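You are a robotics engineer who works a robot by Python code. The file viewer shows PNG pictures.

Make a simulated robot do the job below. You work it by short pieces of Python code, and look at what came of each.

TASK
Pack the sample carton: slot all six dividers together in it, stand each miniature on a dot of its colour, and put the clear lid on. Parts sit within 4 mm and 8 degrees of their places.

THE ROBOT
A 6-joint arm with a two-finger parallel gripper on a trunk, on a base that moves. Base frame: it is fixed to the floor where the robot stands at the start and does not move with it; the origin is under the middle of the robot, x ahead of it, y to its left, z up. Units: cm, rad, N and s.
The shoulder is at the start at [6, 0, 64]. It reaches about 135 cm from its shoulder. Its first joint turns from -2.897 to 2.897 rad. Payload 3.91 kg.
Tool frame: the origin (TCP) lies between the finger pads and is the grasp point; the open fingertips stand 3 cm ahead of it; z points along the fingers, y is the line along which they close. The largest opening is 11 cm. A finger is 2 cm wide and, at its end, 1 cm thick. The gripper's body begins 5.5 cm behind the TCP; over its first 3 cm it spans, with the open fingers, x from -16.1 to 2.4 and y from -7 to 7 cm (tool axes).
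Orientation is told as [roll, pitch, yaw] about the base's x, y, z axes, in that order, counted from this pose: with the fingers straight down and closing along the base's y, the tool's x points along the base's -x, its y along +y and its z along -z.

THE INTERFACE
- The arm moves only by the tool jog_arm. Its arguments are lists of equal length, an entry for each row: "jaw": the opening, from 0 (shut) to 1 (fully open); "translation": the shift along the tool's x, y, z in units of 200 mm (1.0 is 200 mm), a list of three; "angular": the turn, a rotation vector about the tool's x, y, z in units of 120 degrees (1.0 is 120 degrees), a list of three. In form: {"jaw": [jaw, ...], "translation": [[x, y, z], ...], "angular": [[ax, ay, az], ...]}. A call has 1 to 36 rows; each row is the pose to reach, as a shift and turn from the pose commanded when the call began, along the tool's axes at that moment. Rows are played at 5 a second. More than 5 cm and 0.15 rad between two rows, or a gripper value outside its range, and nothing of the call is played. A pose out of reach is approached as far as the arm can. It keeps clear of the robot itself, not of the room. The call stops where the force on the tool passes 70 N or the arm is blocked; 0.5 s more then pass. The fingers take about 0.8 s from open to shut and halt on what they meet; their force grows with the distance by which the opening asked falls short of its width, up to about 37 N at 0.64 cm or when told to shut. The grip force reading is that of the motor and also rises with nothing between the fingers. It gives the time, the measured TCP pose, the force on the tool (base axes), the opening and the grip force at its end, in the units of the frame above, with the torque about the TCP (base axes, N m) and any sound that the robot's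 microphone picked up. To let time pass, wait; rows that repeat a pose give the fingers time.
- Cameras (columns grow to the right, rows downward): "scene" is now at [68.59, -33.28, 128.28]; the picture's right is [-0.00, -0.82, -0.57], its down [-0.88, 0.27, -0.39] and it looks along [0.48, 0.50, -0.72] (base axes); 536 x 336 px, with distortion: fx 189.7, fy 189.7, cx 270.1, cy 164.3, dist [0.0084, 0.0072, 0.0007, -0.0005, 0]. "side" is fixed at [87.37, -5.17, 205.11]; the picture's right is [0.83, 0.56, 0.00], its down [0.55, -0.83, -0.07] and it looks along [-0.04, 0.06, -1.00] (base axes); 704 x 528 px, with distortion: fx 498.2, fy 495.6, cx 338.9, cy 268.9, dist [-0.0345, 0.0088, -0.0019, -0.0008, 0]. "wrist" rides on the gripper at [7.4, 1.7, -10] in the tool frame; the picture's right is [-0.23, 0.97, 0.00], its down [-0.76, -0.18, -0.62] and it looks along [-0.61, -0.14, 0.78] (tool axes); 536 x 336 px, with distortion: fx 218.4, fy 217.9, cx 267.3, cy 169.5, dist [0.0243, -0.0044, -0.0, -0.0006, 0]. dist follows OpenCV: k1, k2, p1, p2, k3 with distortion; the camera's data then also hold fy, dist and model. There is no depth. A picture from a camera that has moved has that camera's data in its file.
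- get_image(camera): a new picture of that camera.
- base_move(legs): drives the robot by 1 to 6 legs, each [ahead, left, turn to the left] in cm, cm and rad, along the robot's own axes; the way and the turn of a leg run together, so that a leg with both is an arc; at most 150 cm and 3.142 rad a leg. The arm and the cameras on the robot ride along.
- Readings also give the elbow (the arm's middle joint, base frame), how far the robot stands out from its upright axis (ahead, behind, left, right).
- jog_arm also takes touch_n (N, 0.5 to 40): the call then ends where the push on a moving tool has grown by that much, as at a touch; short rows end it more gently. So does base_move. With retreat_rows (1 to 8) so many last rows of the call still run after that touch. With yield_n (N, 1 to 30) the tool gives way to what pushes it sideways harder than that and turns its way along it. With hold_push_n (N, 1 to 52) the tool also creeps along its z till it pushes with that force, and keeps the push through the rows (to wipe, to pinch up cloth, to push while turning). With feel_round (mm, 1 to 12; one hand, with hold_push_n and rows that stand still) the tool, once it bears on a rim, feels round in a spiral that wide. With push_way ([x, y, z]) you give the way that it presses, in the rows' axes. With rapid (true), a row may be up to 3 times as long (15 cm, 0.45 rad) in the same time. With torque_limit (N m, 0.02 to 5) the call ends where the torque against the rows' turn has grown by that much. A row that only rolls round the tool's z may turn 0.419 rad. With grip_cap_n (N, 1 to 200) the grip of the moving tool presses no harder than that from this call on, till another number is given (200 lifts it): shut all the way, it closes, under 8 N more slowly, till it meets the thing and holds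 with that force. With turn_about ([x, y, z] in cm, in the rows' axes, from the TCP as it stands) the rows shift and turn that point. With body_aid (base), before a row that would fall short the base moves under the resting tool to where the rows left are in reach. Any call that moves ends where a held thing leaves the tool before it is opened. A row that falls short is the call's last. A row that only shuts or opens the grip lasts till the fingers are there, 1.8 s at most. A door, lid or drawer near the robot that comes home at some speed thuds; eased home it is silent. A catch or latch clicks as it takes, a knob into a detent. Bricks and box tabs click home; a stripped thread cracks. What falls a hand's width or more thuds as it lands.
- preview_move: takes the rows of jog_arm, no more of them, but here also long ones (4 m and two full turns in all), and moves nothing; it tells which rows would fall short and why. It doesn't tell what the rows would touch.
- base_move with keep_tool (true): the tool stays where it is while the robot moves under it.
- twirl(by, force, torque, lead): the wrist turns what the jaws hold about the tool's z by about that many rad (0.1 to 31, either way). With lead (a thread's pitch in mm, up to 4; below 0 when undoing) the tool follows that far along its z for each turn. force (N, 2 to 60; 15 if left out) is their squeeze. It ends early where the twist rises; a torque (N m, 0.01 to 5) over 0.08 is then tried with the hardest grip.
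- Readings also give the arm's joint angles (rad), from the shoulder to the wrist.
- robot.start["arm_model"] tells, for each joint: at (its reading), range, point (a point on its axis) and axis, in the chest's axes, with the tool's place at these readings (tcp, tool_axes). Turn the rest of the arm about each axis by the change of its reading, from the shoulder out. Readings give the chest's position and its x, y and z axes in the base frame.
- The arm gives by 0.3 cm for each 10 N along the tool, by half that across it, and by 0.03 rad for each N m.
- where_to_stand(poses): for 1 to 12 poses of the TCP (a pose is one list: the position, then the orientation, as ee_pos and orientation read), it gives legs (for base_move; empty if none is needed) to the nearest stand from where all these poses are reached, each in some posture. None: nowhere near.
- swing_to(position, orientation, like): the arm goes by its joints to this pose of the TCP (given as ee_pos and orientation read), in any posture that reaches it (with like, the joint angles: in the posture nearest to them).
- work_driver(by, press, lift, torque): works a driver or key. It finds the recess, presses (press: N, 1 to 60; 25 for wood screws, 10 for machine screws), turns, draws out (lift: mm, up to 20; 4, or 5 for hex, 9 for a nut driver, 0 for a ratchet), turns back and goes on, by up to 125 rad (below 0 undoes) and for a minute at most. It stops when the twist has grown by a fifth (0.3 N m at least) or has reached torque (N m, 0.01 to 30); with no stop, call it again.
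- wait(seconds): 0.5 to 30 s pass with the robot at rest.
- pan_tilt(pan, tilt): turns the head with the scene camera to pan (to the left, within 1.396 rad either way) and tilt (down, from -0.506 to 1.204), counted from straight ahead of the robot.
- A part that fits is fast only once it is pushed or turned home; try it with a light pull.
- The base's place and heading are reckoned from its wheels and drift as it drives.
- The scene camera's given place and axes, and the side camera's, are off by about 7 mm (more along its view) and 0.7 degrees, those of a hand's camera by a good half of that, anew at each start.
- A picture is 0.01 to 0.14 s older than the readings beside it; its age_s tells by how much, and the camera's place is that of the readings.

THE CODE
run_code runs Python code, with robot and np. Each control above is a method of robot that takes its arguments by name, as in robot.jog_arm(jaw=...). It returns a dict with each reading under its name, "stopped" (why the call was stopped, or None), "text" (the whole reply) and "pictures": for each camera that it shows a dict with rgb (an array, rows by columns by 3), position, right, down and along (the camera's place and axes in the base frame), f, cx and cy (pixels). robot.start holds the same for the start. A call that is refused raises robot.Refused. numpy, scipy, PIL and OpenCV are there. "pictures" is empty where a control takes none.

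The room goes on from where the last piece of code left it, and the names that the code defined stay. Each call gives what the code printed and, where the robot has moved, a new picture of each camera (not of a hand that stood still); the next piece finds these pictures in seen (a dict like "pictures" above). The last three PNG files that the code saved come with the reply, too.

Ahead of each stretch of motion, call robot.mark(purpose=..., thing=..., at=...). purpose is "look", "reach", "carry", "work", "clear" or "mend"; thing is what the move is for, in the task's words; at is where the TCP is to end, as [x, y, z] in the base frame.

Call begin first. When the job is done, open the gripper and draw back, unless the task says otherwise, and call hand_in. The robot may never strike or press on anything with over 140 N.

Request:
begin()

```text
The code runs in /workdir/runs/start0.
t: 0.0
ee_pos: [53.15, -37.54, 121.45]
orientation: [-0.001, 0.001, -0.001]
force: [-0.6, -1.1, 0.2]
ft_torque: [0.01, 0.01, 0.0]
gripper_width: 11.01
grasp_force: 0.0
joint angles: [0.674, 0.065, 0.0, 1.23, 0.0, 1.845, -0.674]
elbow: [12.92, -5.42, 122.98]
robot x, y, heading: [0.24, 0.11, -0.002]
stands out: [69.5, 30.5, 30.5, 44.5]
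chest position: [6.21, -0.19, 63.98]
chest axes: [[1.0, 0.0, -0.0027], [0.0, 1.0, 0.0014], [0.0027, -0.0014, 1.0]]
head pan, tilt: [0.604, -0.497]
at 0 s; pictures: scene, wrist, side
```

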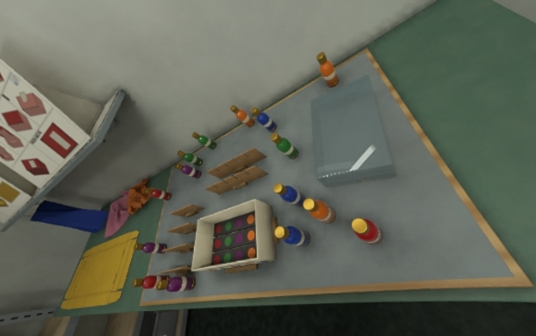

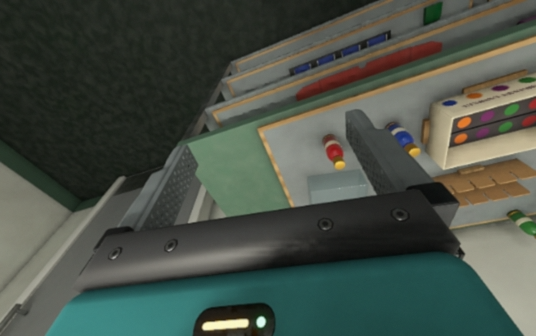

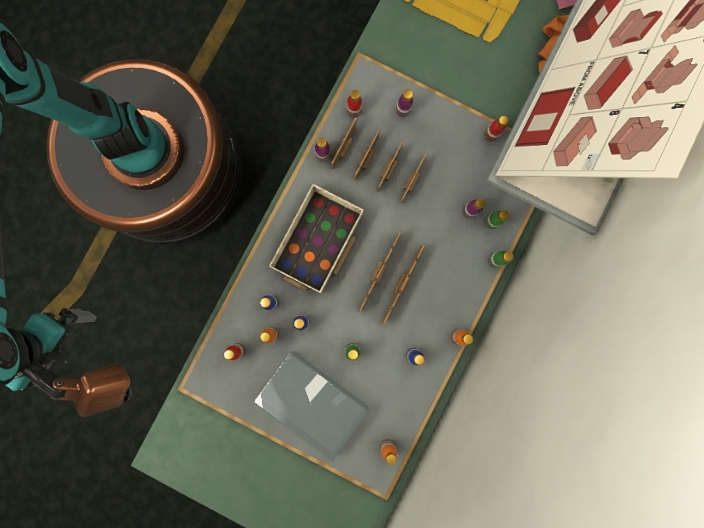

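```python
import cv2, json
from PIL import Image
print(robot.start.keys())
for k,v in robot.start.items():
    if k!='pictures': print(k, v)
P=robot.start['pictures']
for k,v in P.items():
    print(k,{a:(b if a!='rgb' else b.shape) for a,b in v.items()})
def crop(pic,x0,y0,x1,y1,s,name):
    im=pic['rgb'] if isinstance(pic,dict) else pic
    c=im[y0:y1,x0:x1]
    c=cv2.resize(c,None,fx=s,fy=s,interpolation=cv2.INTER_CUBIC)
    Image.fromarray(c).save(name)
crop(P['side'],230,60,470,330,5,'a.png')
crop(P['scene'],120,130,340,310,6,'b.png')
crop(P['side'],170,240,520,510,4,'c.png')
```

```text
dict_keys(['stopped', 'text', 't', 'ee_pos', 'orientation', 'force', 'ft_torque', 'gripper_width', 'grasp_force', 'joint angles', 'elbow', 'robot x, y, heading', 'stands out', 'chest position', 'chest axes', 'head pan, tilt', 'pictures', 'arm_model'])
stopped None
text t: 0.0
ee_pos: [53.15, -37.54, 121.45]
orientation: [-0.001, 0.001, -0.001]
force: [-0.6, -1.1, 0.2]
ft_torque: [0.01, 0.01, 0.0]
gripper_width: 11.01
grasp_force: 0.0
joint angles: [0.674, 0.065, 0.0, 1.23, 0.0, 1.845, -0.674]
elbow: [12.92, -5.42, 122.98]
robot x, y, heading: [0.24, 0.11, -0.002]
stands out: [69.5, 30.5, 30.5, 44.5]
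chest position: [6.21, -0.19, 63.98]
chest axes: [[1.0, 0.0, -0.0027], [0.0, 1.0, 0.0014], [0.0027, -0.0014, 1.0]]
head pan, tilt: [0.604, -0.497]
t 0.0
ee_pos [53.15, -37.54, 121.45]
orientation [-0.001, 0.001, -0.001]
force [-0.6, -1.1, 0.2]
ft_torque [0.01, 0.01, 0.0]
gripper_width 11.01
grasp_force 0.0
joint angles [0.674, 0.065, 0.0, 1.23, 0.0, 1.845, -0.674]
elbow [12.92, -5.42, 122.98]
robot x, y, heading [0.24, 0.11, -0.002]
stands out [69.5, 30.5, 30.5, 44.5]
chest position [6.21, -0.19, 63.98]
chest axes [[1.0, 0.0, -0.0027], [0.0, 1.0, 0.0014], [0.0027, -0.0014, 1.0]]
head pan, tilt [0.604, -0.497]
arm_model {'at': [0.67282, 0.06545, 0.0, 1.23028, 0.00052, 1.84411, -0.67317], 'range': [[-2.86234, 2.86234], [-1.46608, 2.05949], [0.0, 0.0], [0.03491, 2.56563], [-2.86234, 2.86234], [-2.00713, 2.00713], [-3.00197, 3.00197]], 'point': [[-0.13, 0.07, -14.93], [-0.18, 0.09, 0.07], [0.69, -0.61, 17.82], [6.3, -5.12, 58.94], [18.47, -14.82, 68.2], [46.45, -37.13, 78.41], [46.48, -37.14, 71.41]], 'axis': [[0.0027, -0.0014, -1.0], [0.6232, 0.782, 0.0006], [0.0, 0.0, 0.0], [0.6232, 0.782, 0.0006], [0.7519, -0.5994, 0.2745], [0.6231, 0.7821, 0.0011], [0.0044, -0.002, -1.0]], 'slides': [False, False, False, False, False, False, False], 'tcp': [46.54, -37.17, 57.91], 'tool_axes': [[-1.0, -0.0004, -0.0044], [-0.0004, 1.0, -0.002], [0.0044, -0.002, -1.0]]}
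scene {'position': array([ 68.59, -33.28, 128.28]), 'right': array([-3.000e-04, -8.225e-01, -5.688e-01]), 'down': array([-0.8796,  0.2708, -0.3912]), 'along': array([ 0.4757,  0.5002, -0.7235]), 'f': 189.7, 'cx': 270.1, 'cy': 164.3, 'fy': 189.7, 'dist': array([ 0.0084,  0.0072,  0.0007, -0.0005,  0.    ]), 'model': 'radial', 'age_s': 0.03, 'rgb': (336, 536, 3)}
wrist {'position': array([ 45.86, -35.94, 131.36]), 'right': array([ 2.258e-01,  9.741e-01, -9.000e-04]), 'down': array([ 0.762 , -0.1761,  0.6232]), 'along': array([ 0.607 , -0.1414, -0.782 ]), 'f': 218.4, 'cx': 267.3, 'cy': 169.5, 'fy': 217.9, 'dist': array([ 0.0243, -0.0044, -0.    , -0.0006,  0.    ]), 'model': 'radial', 'age_s': 0.039, 'rgb': (336, 536, 3)}
side {'position': array([ 87.37,  -5.17, 205.11]), 'right': array([0.8315, 0.5556, 0.    ]), 'down': array([ 0.5541, -0.8293, -0.0723]), 'along': array([-0.0402,  0.0601, -0.9974]), 'f': 498.2, 'cx': 338.9, 'cy': 268.9, 'fy': 495.6, 'dist': array([-0.0345,  0.0088, -0.0019, -0.0008,  0.    ]), 'model': 'radial', 'age_s': 0.039, 'rgb': (528, 704, 3)}
at 0 s; pictures: a.png, b.png, c.png
```

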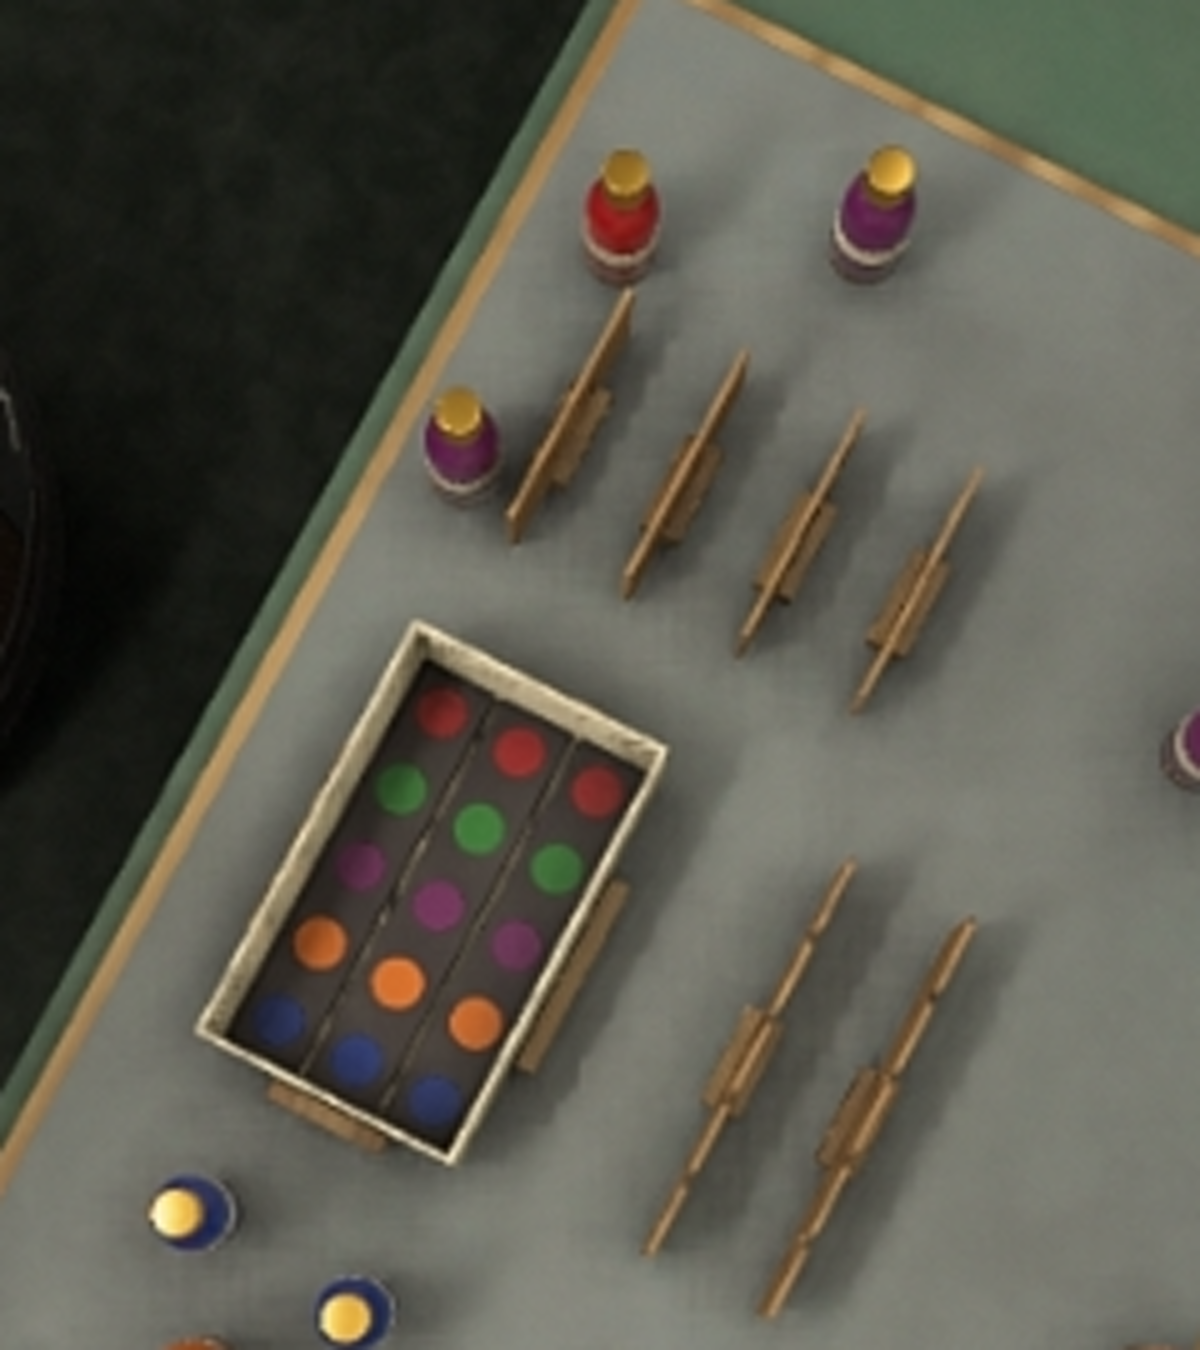

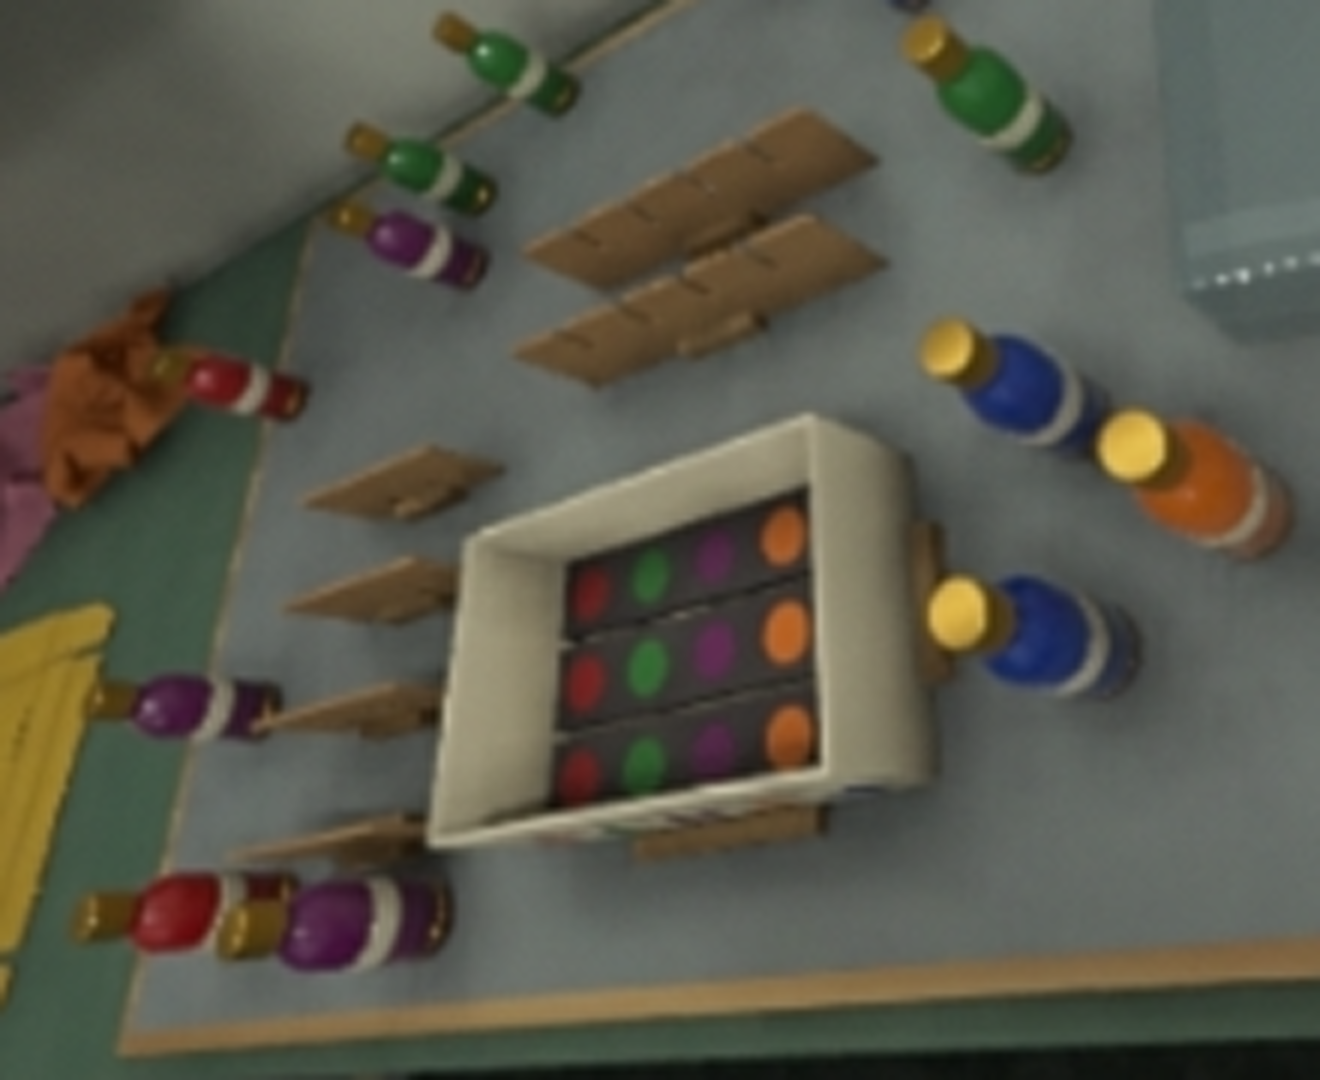

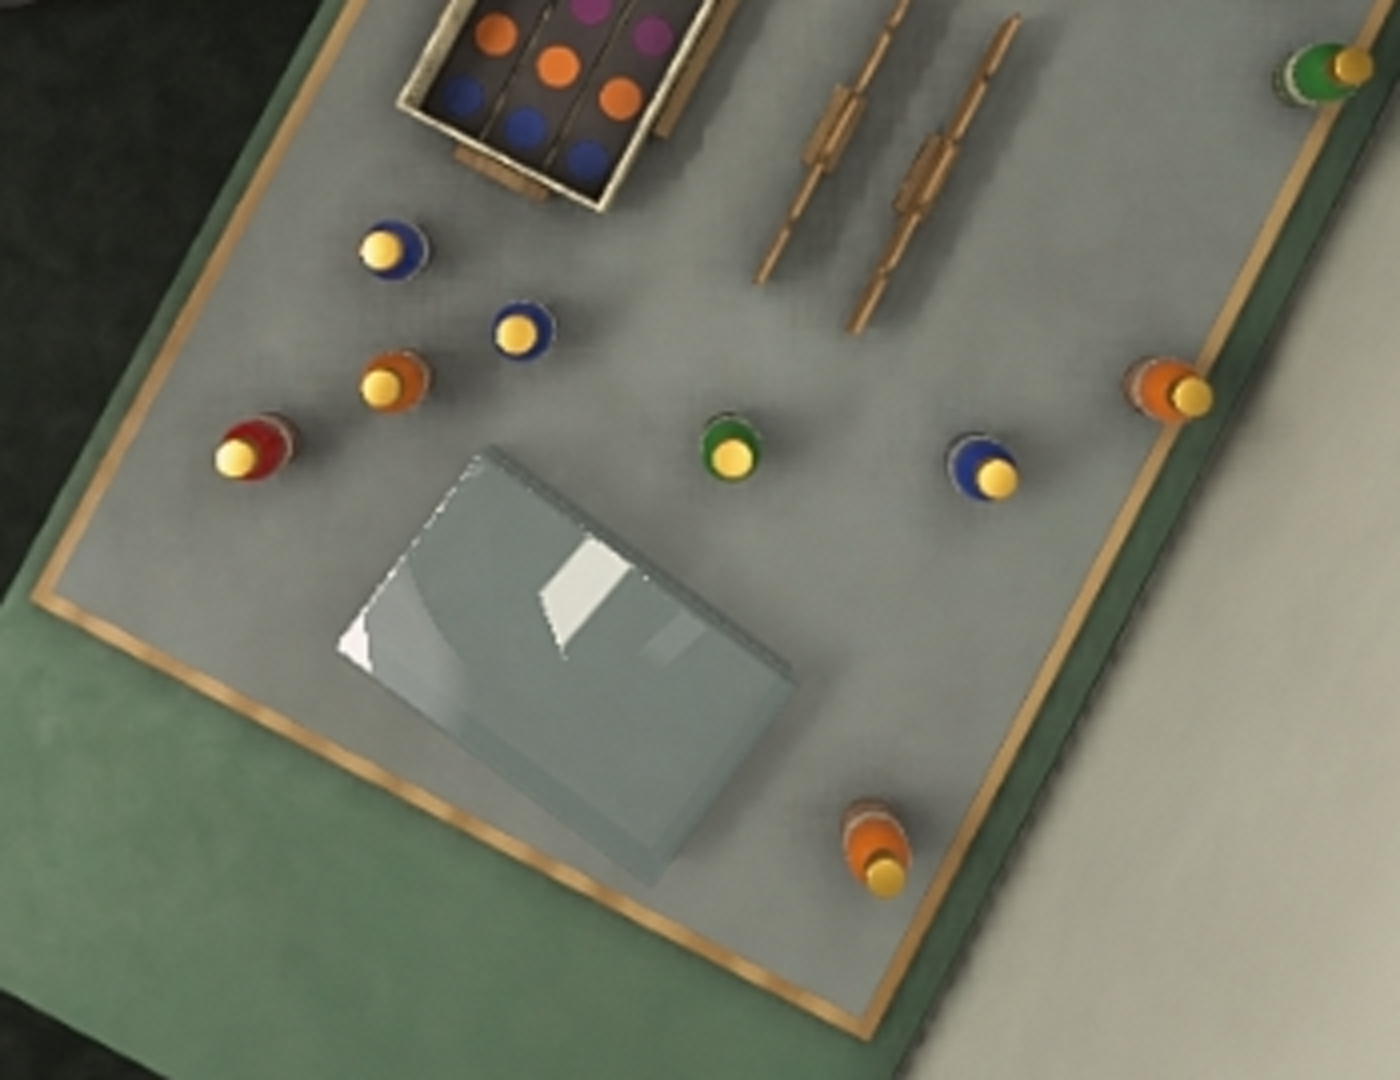

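```python
crop(P['side'],0,230,200,450,6,'a.png')
crop(P['wrist'],0,0,536,336,2.6,'b.png')
crop(P['side'],430,0,704,290,4.5,'c.png')
```

```text
at 0 s; pictures: a.png, b.png, c.png
```

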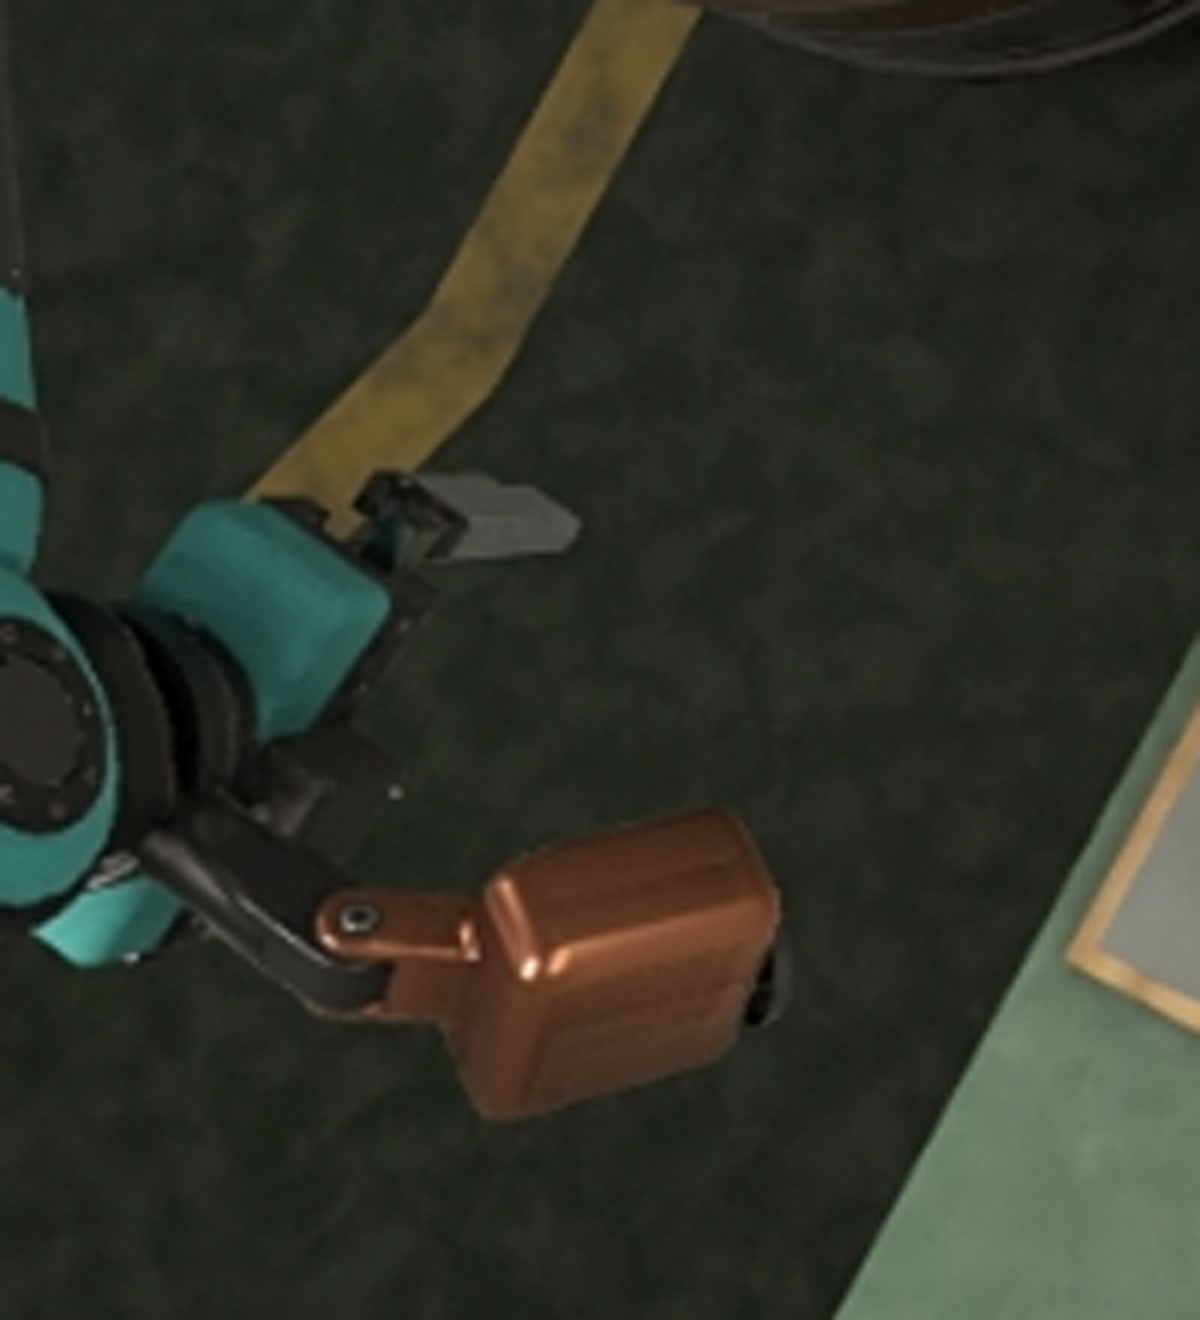

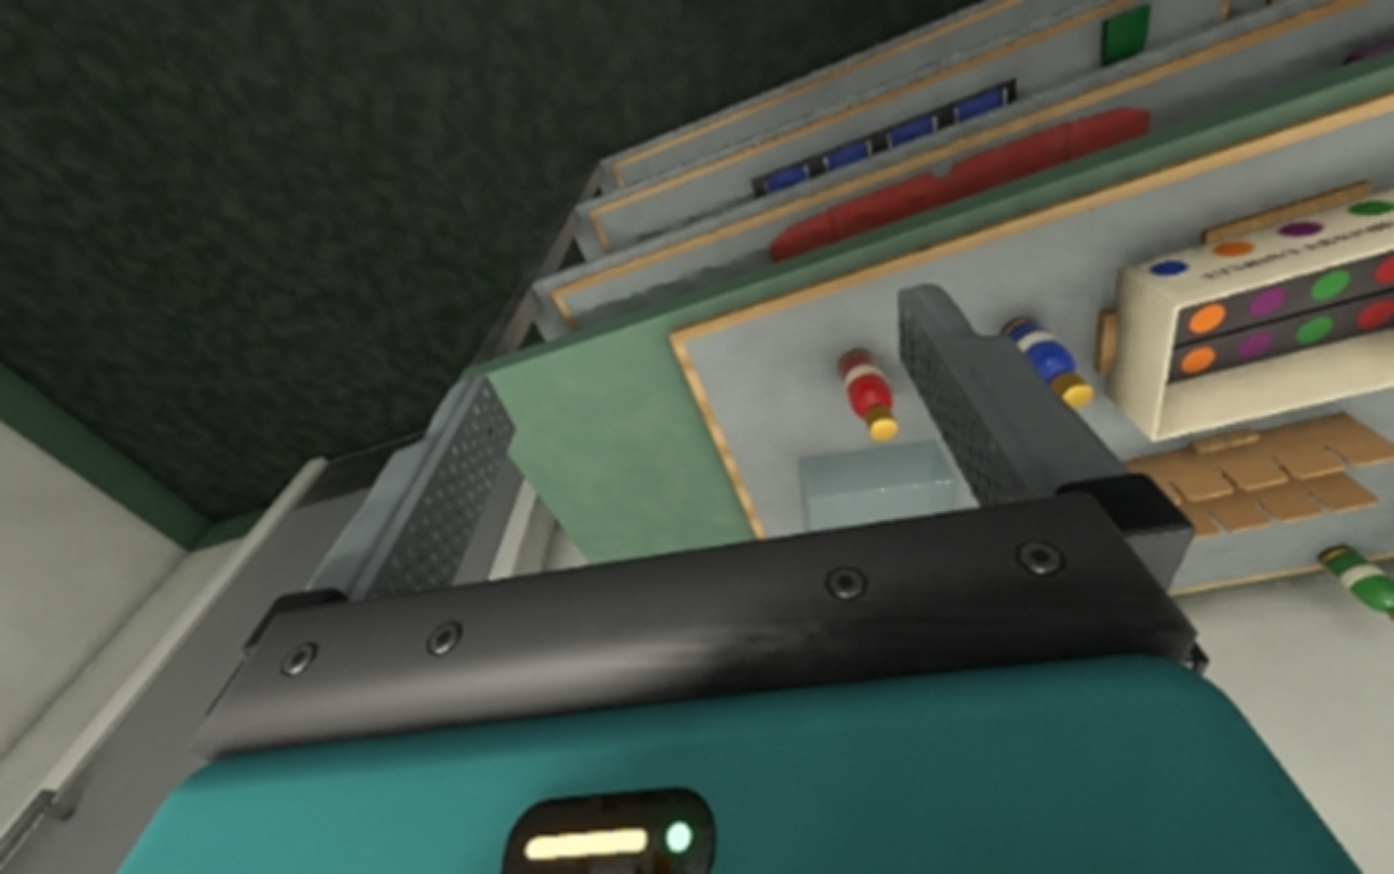

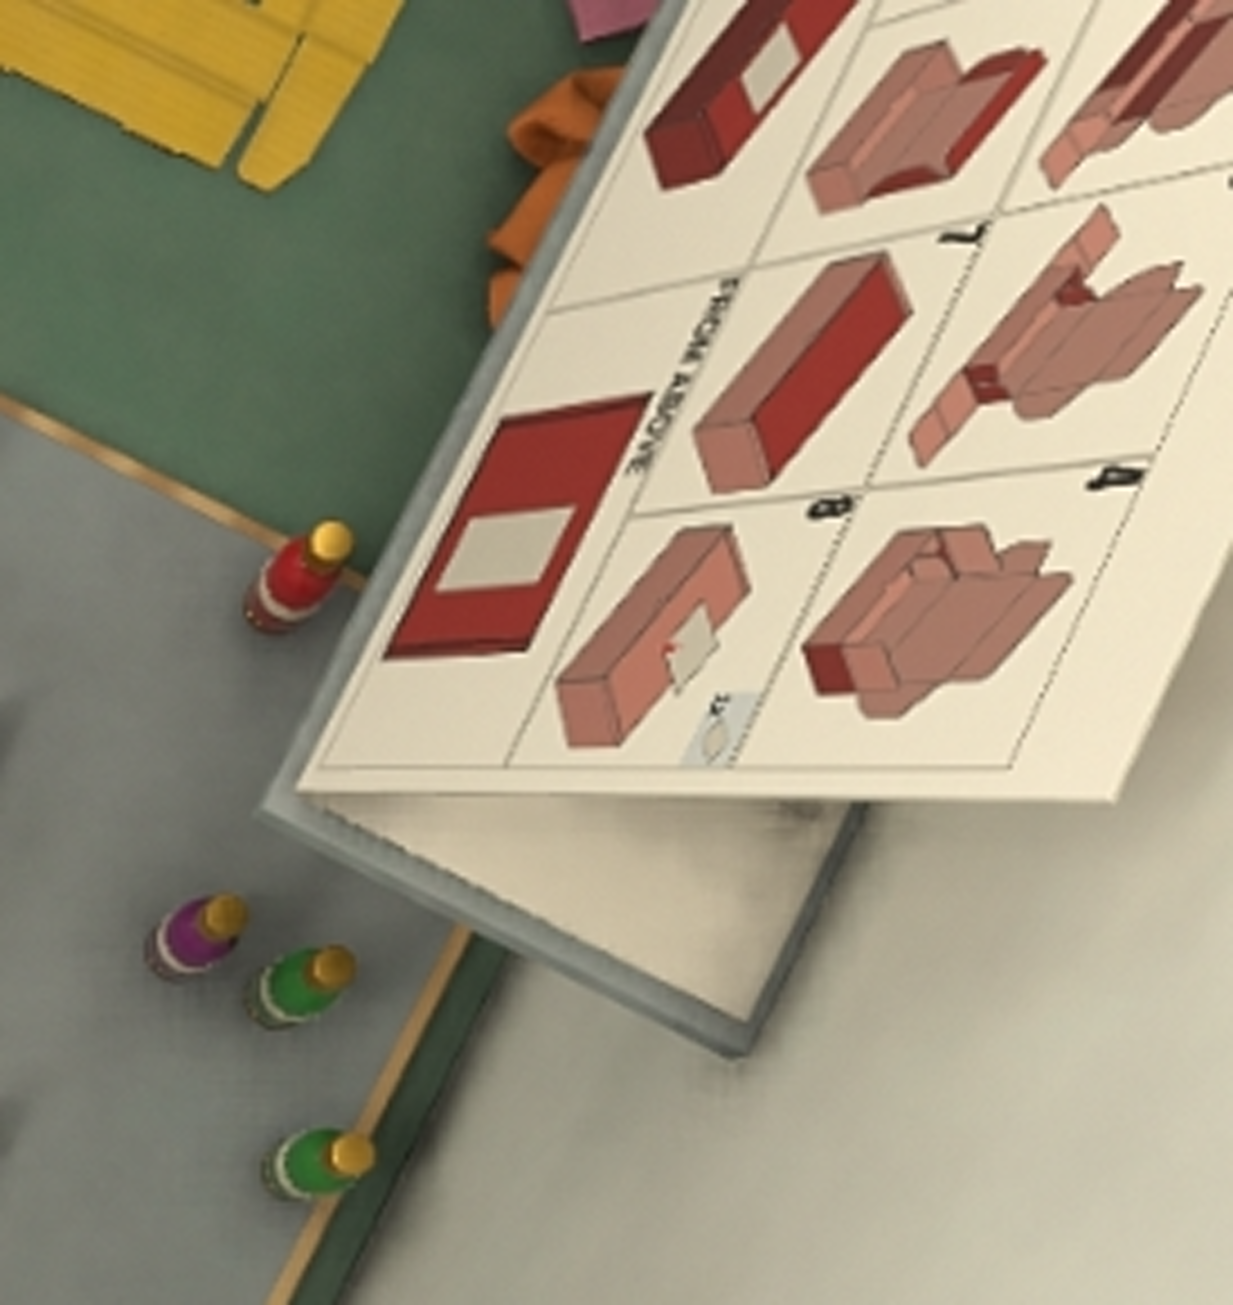

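```python
from scipy.spatial.transform import Rotation as Rot
from scipy.optimize import least_squares
np.set_printoptions(precision=3,suppress=True,linewidth=160)
def camR(p):
    R=np.array([p['right'],p['down'],p['along']],float)
    u,s,vt=np.linalg.svd(R); return u@vt
def Kof(p): return np.array([[p['f'],0,p['cx']],[0,p.get('fy',p['f']),p['cy']],[0,0,1.]])
def proj(p,X):
    X=np.atleast_2d(np.array(X,float)); Y=(X-p['position'])@camR(p).T
    x=Y[:,0]/Y[:,2]; y=Y[:,1]/Y[:,2]; k1,k2,p1,p2,k3=p['dist']; r2=x*x+y*y
    d=1+k1*r2+k2*r2**2+k3*r2**3
    xd=x*d+2*p1*x*y+p2*(r2+2*x*x); yd=y*d+p1*(r2+2*y*y)+2*p2*x*y
    return np.c_[p['f']*xd+p['cx'],p['fy']*yd+p['cy']]
def ray(p,uv):
    uv=np.array(uv,float).reshape(-1,1,2)
    n=cv2.undistortPointsIter(uv,Kof(p),np.array(p['dist'],float),None,None,(cv2.TERM_CRITERIA_COUNT|cv2.TERM_CRITERIA_EPS,50,1e-9)).reshape(-1,2)
    d=np.c_[n,np.ones(len(n))]@camR(p)
    return d/np.linalg.norm(d,axis=1,keepdims=True)
def onz(p,uv,z):
    d=ray(p,uv); t=(z-p['position'][2])/d[:,2]
    return p['position']+d*t[:,None]
def tri(obs):
    A=np.zeros((3,3));b=np.zeros(3)
    for p,uv in obs:
        d=ray(p,uv)[0]; M=np.eye(3)-np.outer(d,d); A+=M; b+=M@p['position']
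    X=np.linalg.solve(A,b)
    return X,[np.round(proj(p,X)[0]-np.array(uv),1) for p,uv in obs]
def un(X,Y,x0,y0,s): return ((X+.5)/s-.5+x0,(Y+.5)/s-.5+y0)
S0,C0,W0=P['side'],P['scene'],P['wrist']
a=lambda X,Y:un(X,Y,230,60,5); b=lambda X,Y:un(X,Y,120,130,6); c=lambda X,Y:un(X,Y,170,240,4)
pairs={'rimRN':(a(417,622),b(432,845)),'rimRF':(a(666,749),b(468,540)),'rimBF':(a(451,1163),b(812,415)),'rimBN':(a(199,1029),b(825,775)),
'dotRN':(a(441,712),b(579,778)),'dotRM':(a(519,751),b(585,683)),'dotRF':(a(596,791),b(590,593)),
'dotON':(a(320,942),b(790,738)),'dotOM':(a(397,982),b(786,633)),'dotOF':(a(475,1023),b(783,537)),
'capB1':(a(175,1212),b(960,614)),'capB2':(a(344,1317),b(949,349)),'capO1':(c(380,386),b(1134,447)),'capG1':(c(732,458),b(927,42)),
'L1near':(a(648,1253),b(808,215)),'L1far':(a(852,862),b(515,353)),'L2near':(a(766,1315),b(803,108)),'L2far':(a(971,920),b(524,253)),
'matNR':(c(33,598),(532,286)),'matFR':(c(871,1042),(367,47)),'matNL':((359,53),b(120,1055))}
for k,(u,v) in pairs.items():
    print(k,*tri([(S0,u),(C0,v)]))
```

```text
rimRN [67.661 14.256 94.377] [array([1.1, 1. ]), array([-0.6,  1.5])]
rimRF [80.261 15.551 94.457] [array([1. , 1.4]), array([-0.7,  1.3])]
rimBF [82.572 -5.355 94.488] [array([0.7, 1.3]), array([-0.6,  1.3])]
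rimBN [69.852 -6.525 94.367] [array([0.8, 0.9]), array([-0.4,  1.5])]
dotRN [70.126 12.227 88.743] [array([1.3, 1.4]), array([-0.7,  1.8])]
dotRM [74.197 12.709 88.68 ] [array([1.2, 1.4]), array([-0.6,  1.6])]
dotRF [78.311 13.086 88.775] [array([1.2, 1.5]), array([-0.7,  1.5])]
dotON [71.418 -0.048 88.569] [array([1. , 1.2]), array([-0.5,  1.6])]
dotOM [75.498  0.358 88.678] [array([0.9, 1.3]), array([-0.5,  1.4])]
dotOF [79.598  0.762 88.724] [array([0.8, 1.3]), array([-0.5,  1.3])]
capB1 [ 73.976 -13.735  97.166] [array([0.8, 1.3]), array([-0.7,  1.8])]
capB2 [ 82.609 -13.519  97.251] [array([0.6, 1.7]), array([-0.9,  1.6])]
capO1 [ 78.129 -19.906  97.216] [array([0.6, 1.6]), array([-0.9,  1.8])]
capG1 [ 96.002 -12.679  97.175] [array([0.3, 1.8]), array([-0.9,  1.4])]
L1near [92.172 -3.953 93.746] [array([0.7, 2. ]), array([-0.9,  1.5])]
L1far [90.117 16.014 93.386] [array([1. , 1.8]), array([-0.7,  1.4])]
L2near [98.06  -3.378 93.805] [array([0.5, 2.1]), array([-0.9,  1.5])]
L2far [96.09  16.705 93.465] [array([1.1, 2.2]), array([-0.8,  1.5])]
matNR [ 66.945 -43.359  85.943] [array([-0.2,  1.2]), array([-2.6,  1. ])]
matFR [122.036 -37.201  87.471] [array([-0.8,  2.2]), array([-1.8,  1.7])]
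matNL [57.339 49.136 87.287] [array([1. , 0.8]), array([-0.5,  1.1])]
at 0 s; pictures: none, as the robot has not moved
```

```python
def avg(cam,n=6):
    ps=[robot.get_image(camera=cam)['pictures'][cam] for i in range(n)]
    p=dict(ps[-1]); p['rgb']=np.clip(np.mean([q['rgb'].astype(float) for q in ps],0)+.5,0,255).astype(np.uint8)
    return p
r=robot.get_image(camera='scene'); print(r['text']); print(r.keys())
def crope(pic,x0,y0,x1,y1,s,name,lo=None,hi=None):
    im=pic['rgb'] if isinstance(pic,dict) else pic
    c=im[y0:y1,x0:x1].astype(float)
    if lo is None: lo,hi=np.percentile(c,1),np.percentile(c,99)
    c=np.clip((c-lo)/(hi-lo)*255,0,255).astype(np.uint8)
    c=cv2.resize(c,None,fx=s,fy=s,interpolation=cv2.INTER_CUBIC)
    Image.fromarray(c).save(name)
C0=avg('scene');S0=avg('side');W0=avg('wrist')
crope(C0,295,60,415,200,9,'a.png',50,160)
crope(S0,245,340,380,470,9,'b.png',70,160)
crope(W0,295,160,385,215,12,'c.png',70,190)
```

```text
taken
dict_keys(['stopped', 'text', 'taken', 'pictures'])
at 0 s; pictures: a.png, b.png, c.png
```

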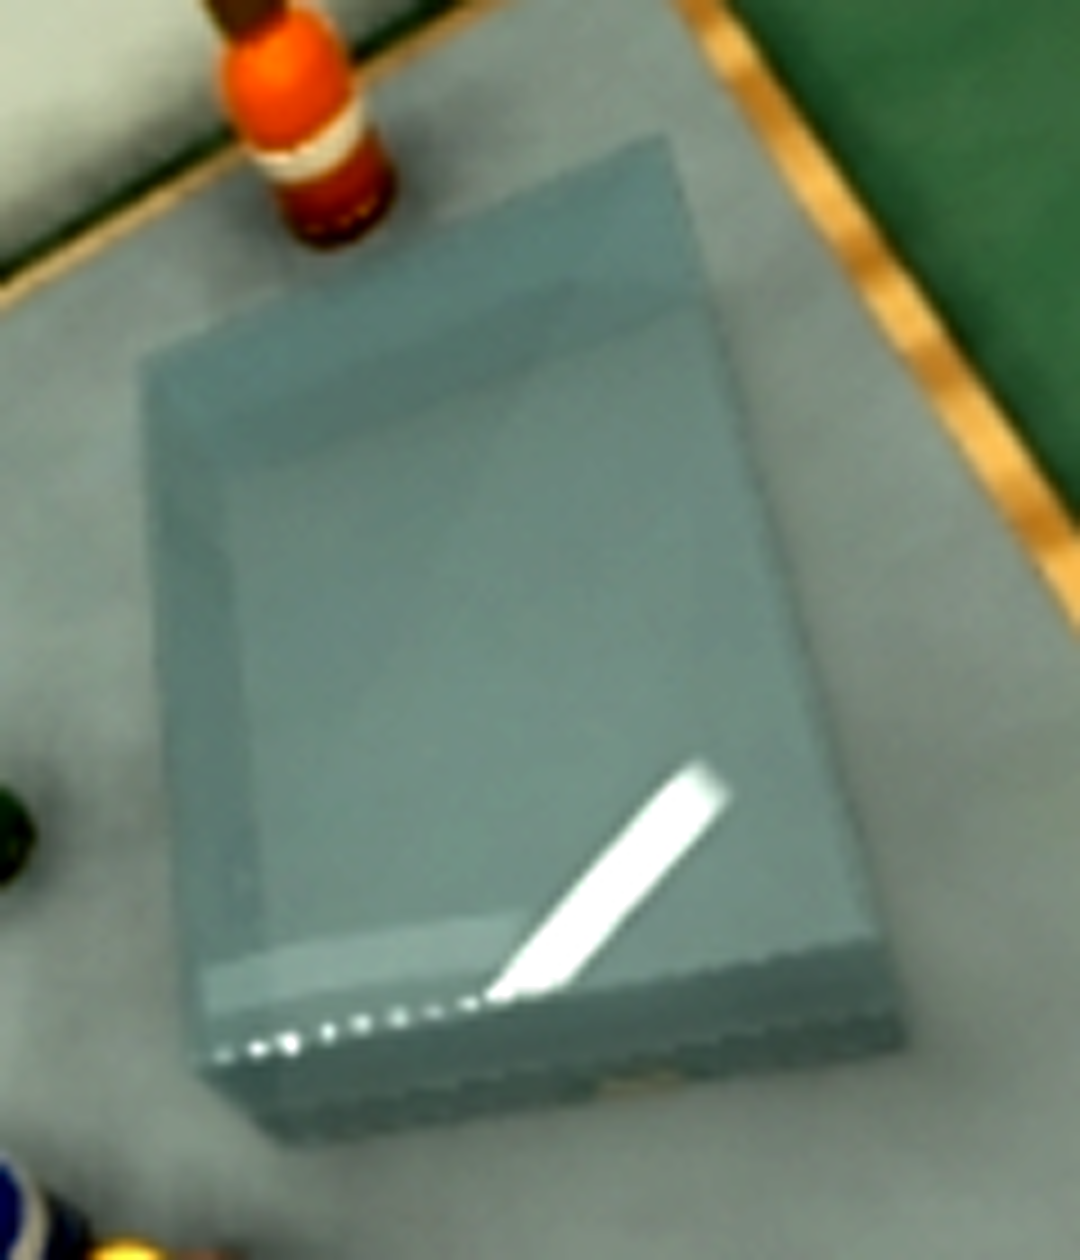

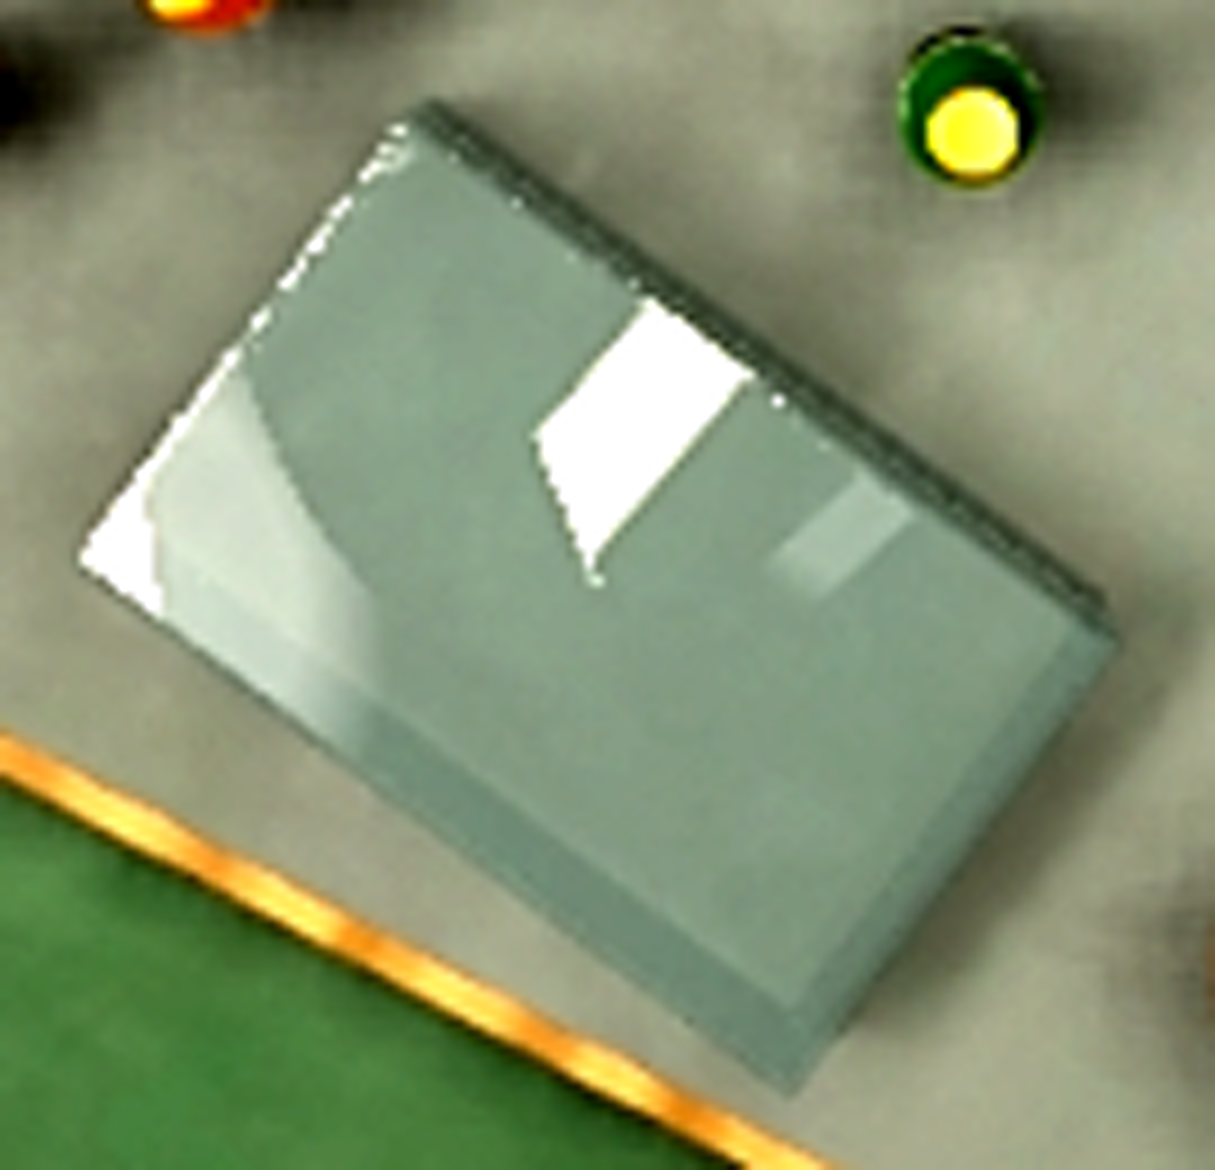

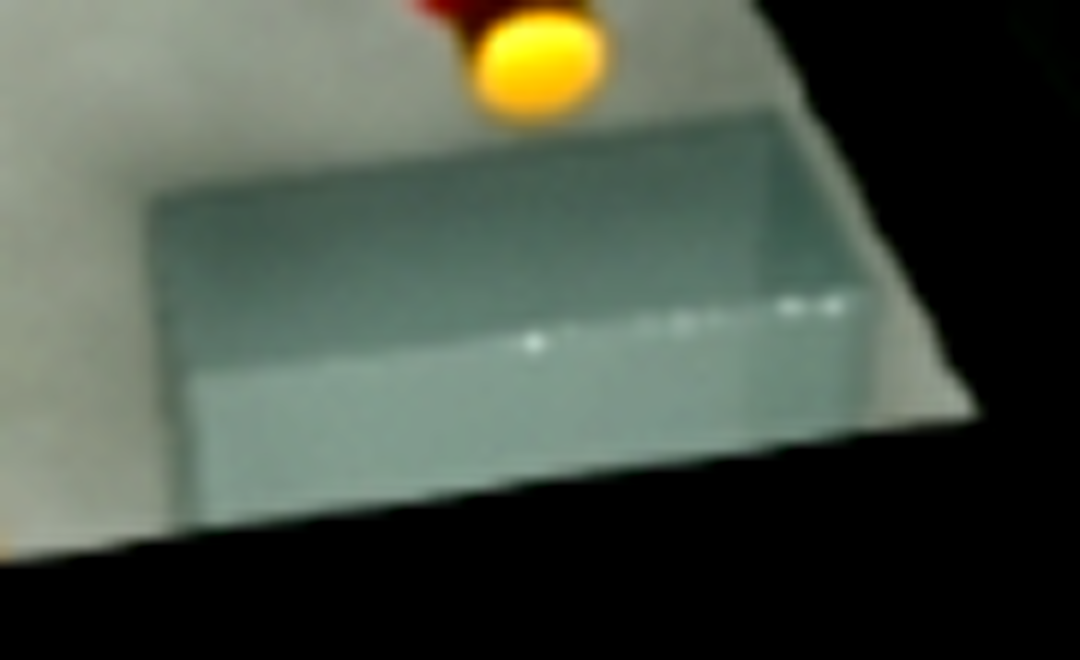

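```python
la=lambda X,Y:un(X,Y,295,60,9); lb=lambda X,Y:un(X,Y,245,340,9)
L={}
for k,(u,v) in {'NL':(lb(405,122),la(195,1065)),'FL':(lb(1120,645),la(143,362)),'FR':(lb(795,1098),la(665,135)),'NR':(lb(78,560),la(880,935)),'NLb':(lb(430,97),la(290,1150))}.items():
    L[k],e=tri([(S0,u),(C0,v)]); print(k,L[k],e)
print(np.linalg.norm(L['NL']-L['FL']),np.linalg.norm(L['NR']-L['FR']),np.linalg.norm(L['NL']-L['NR']),np.linalg.norm(L['FL']-L['FR']))
crop(C0,0,0,536,336,2.8,'a.png')
crop(S0,120,0,704,528,2.4,'b.png')
```

```text
NL [ 84.497 -20.503  93.403] [array([0.3, 1.6]), array([-1. ,  1.5])]
FL [106.242 -21.507  93.44 ] [array([-0.2,  2. ]), array([-1.1,  1.4])]
FR [105.627 -35.093  93.444] [array([-0.6,  1.7]), array([-1.6,  1.4])]
NR [ 83.735 -33.914  93.584] [array([-0.3,  1.5]), array([-1.7,  1.4])]
NLb [ 84.494 -20.445  87.057] [array([0.3, 1.5]), array([-0.8,  1.3])]
21.767726167638408 21.924534890169223 13.433776981697916 13.599845459141868
at 0 s; pictures: a.png, b.png
```

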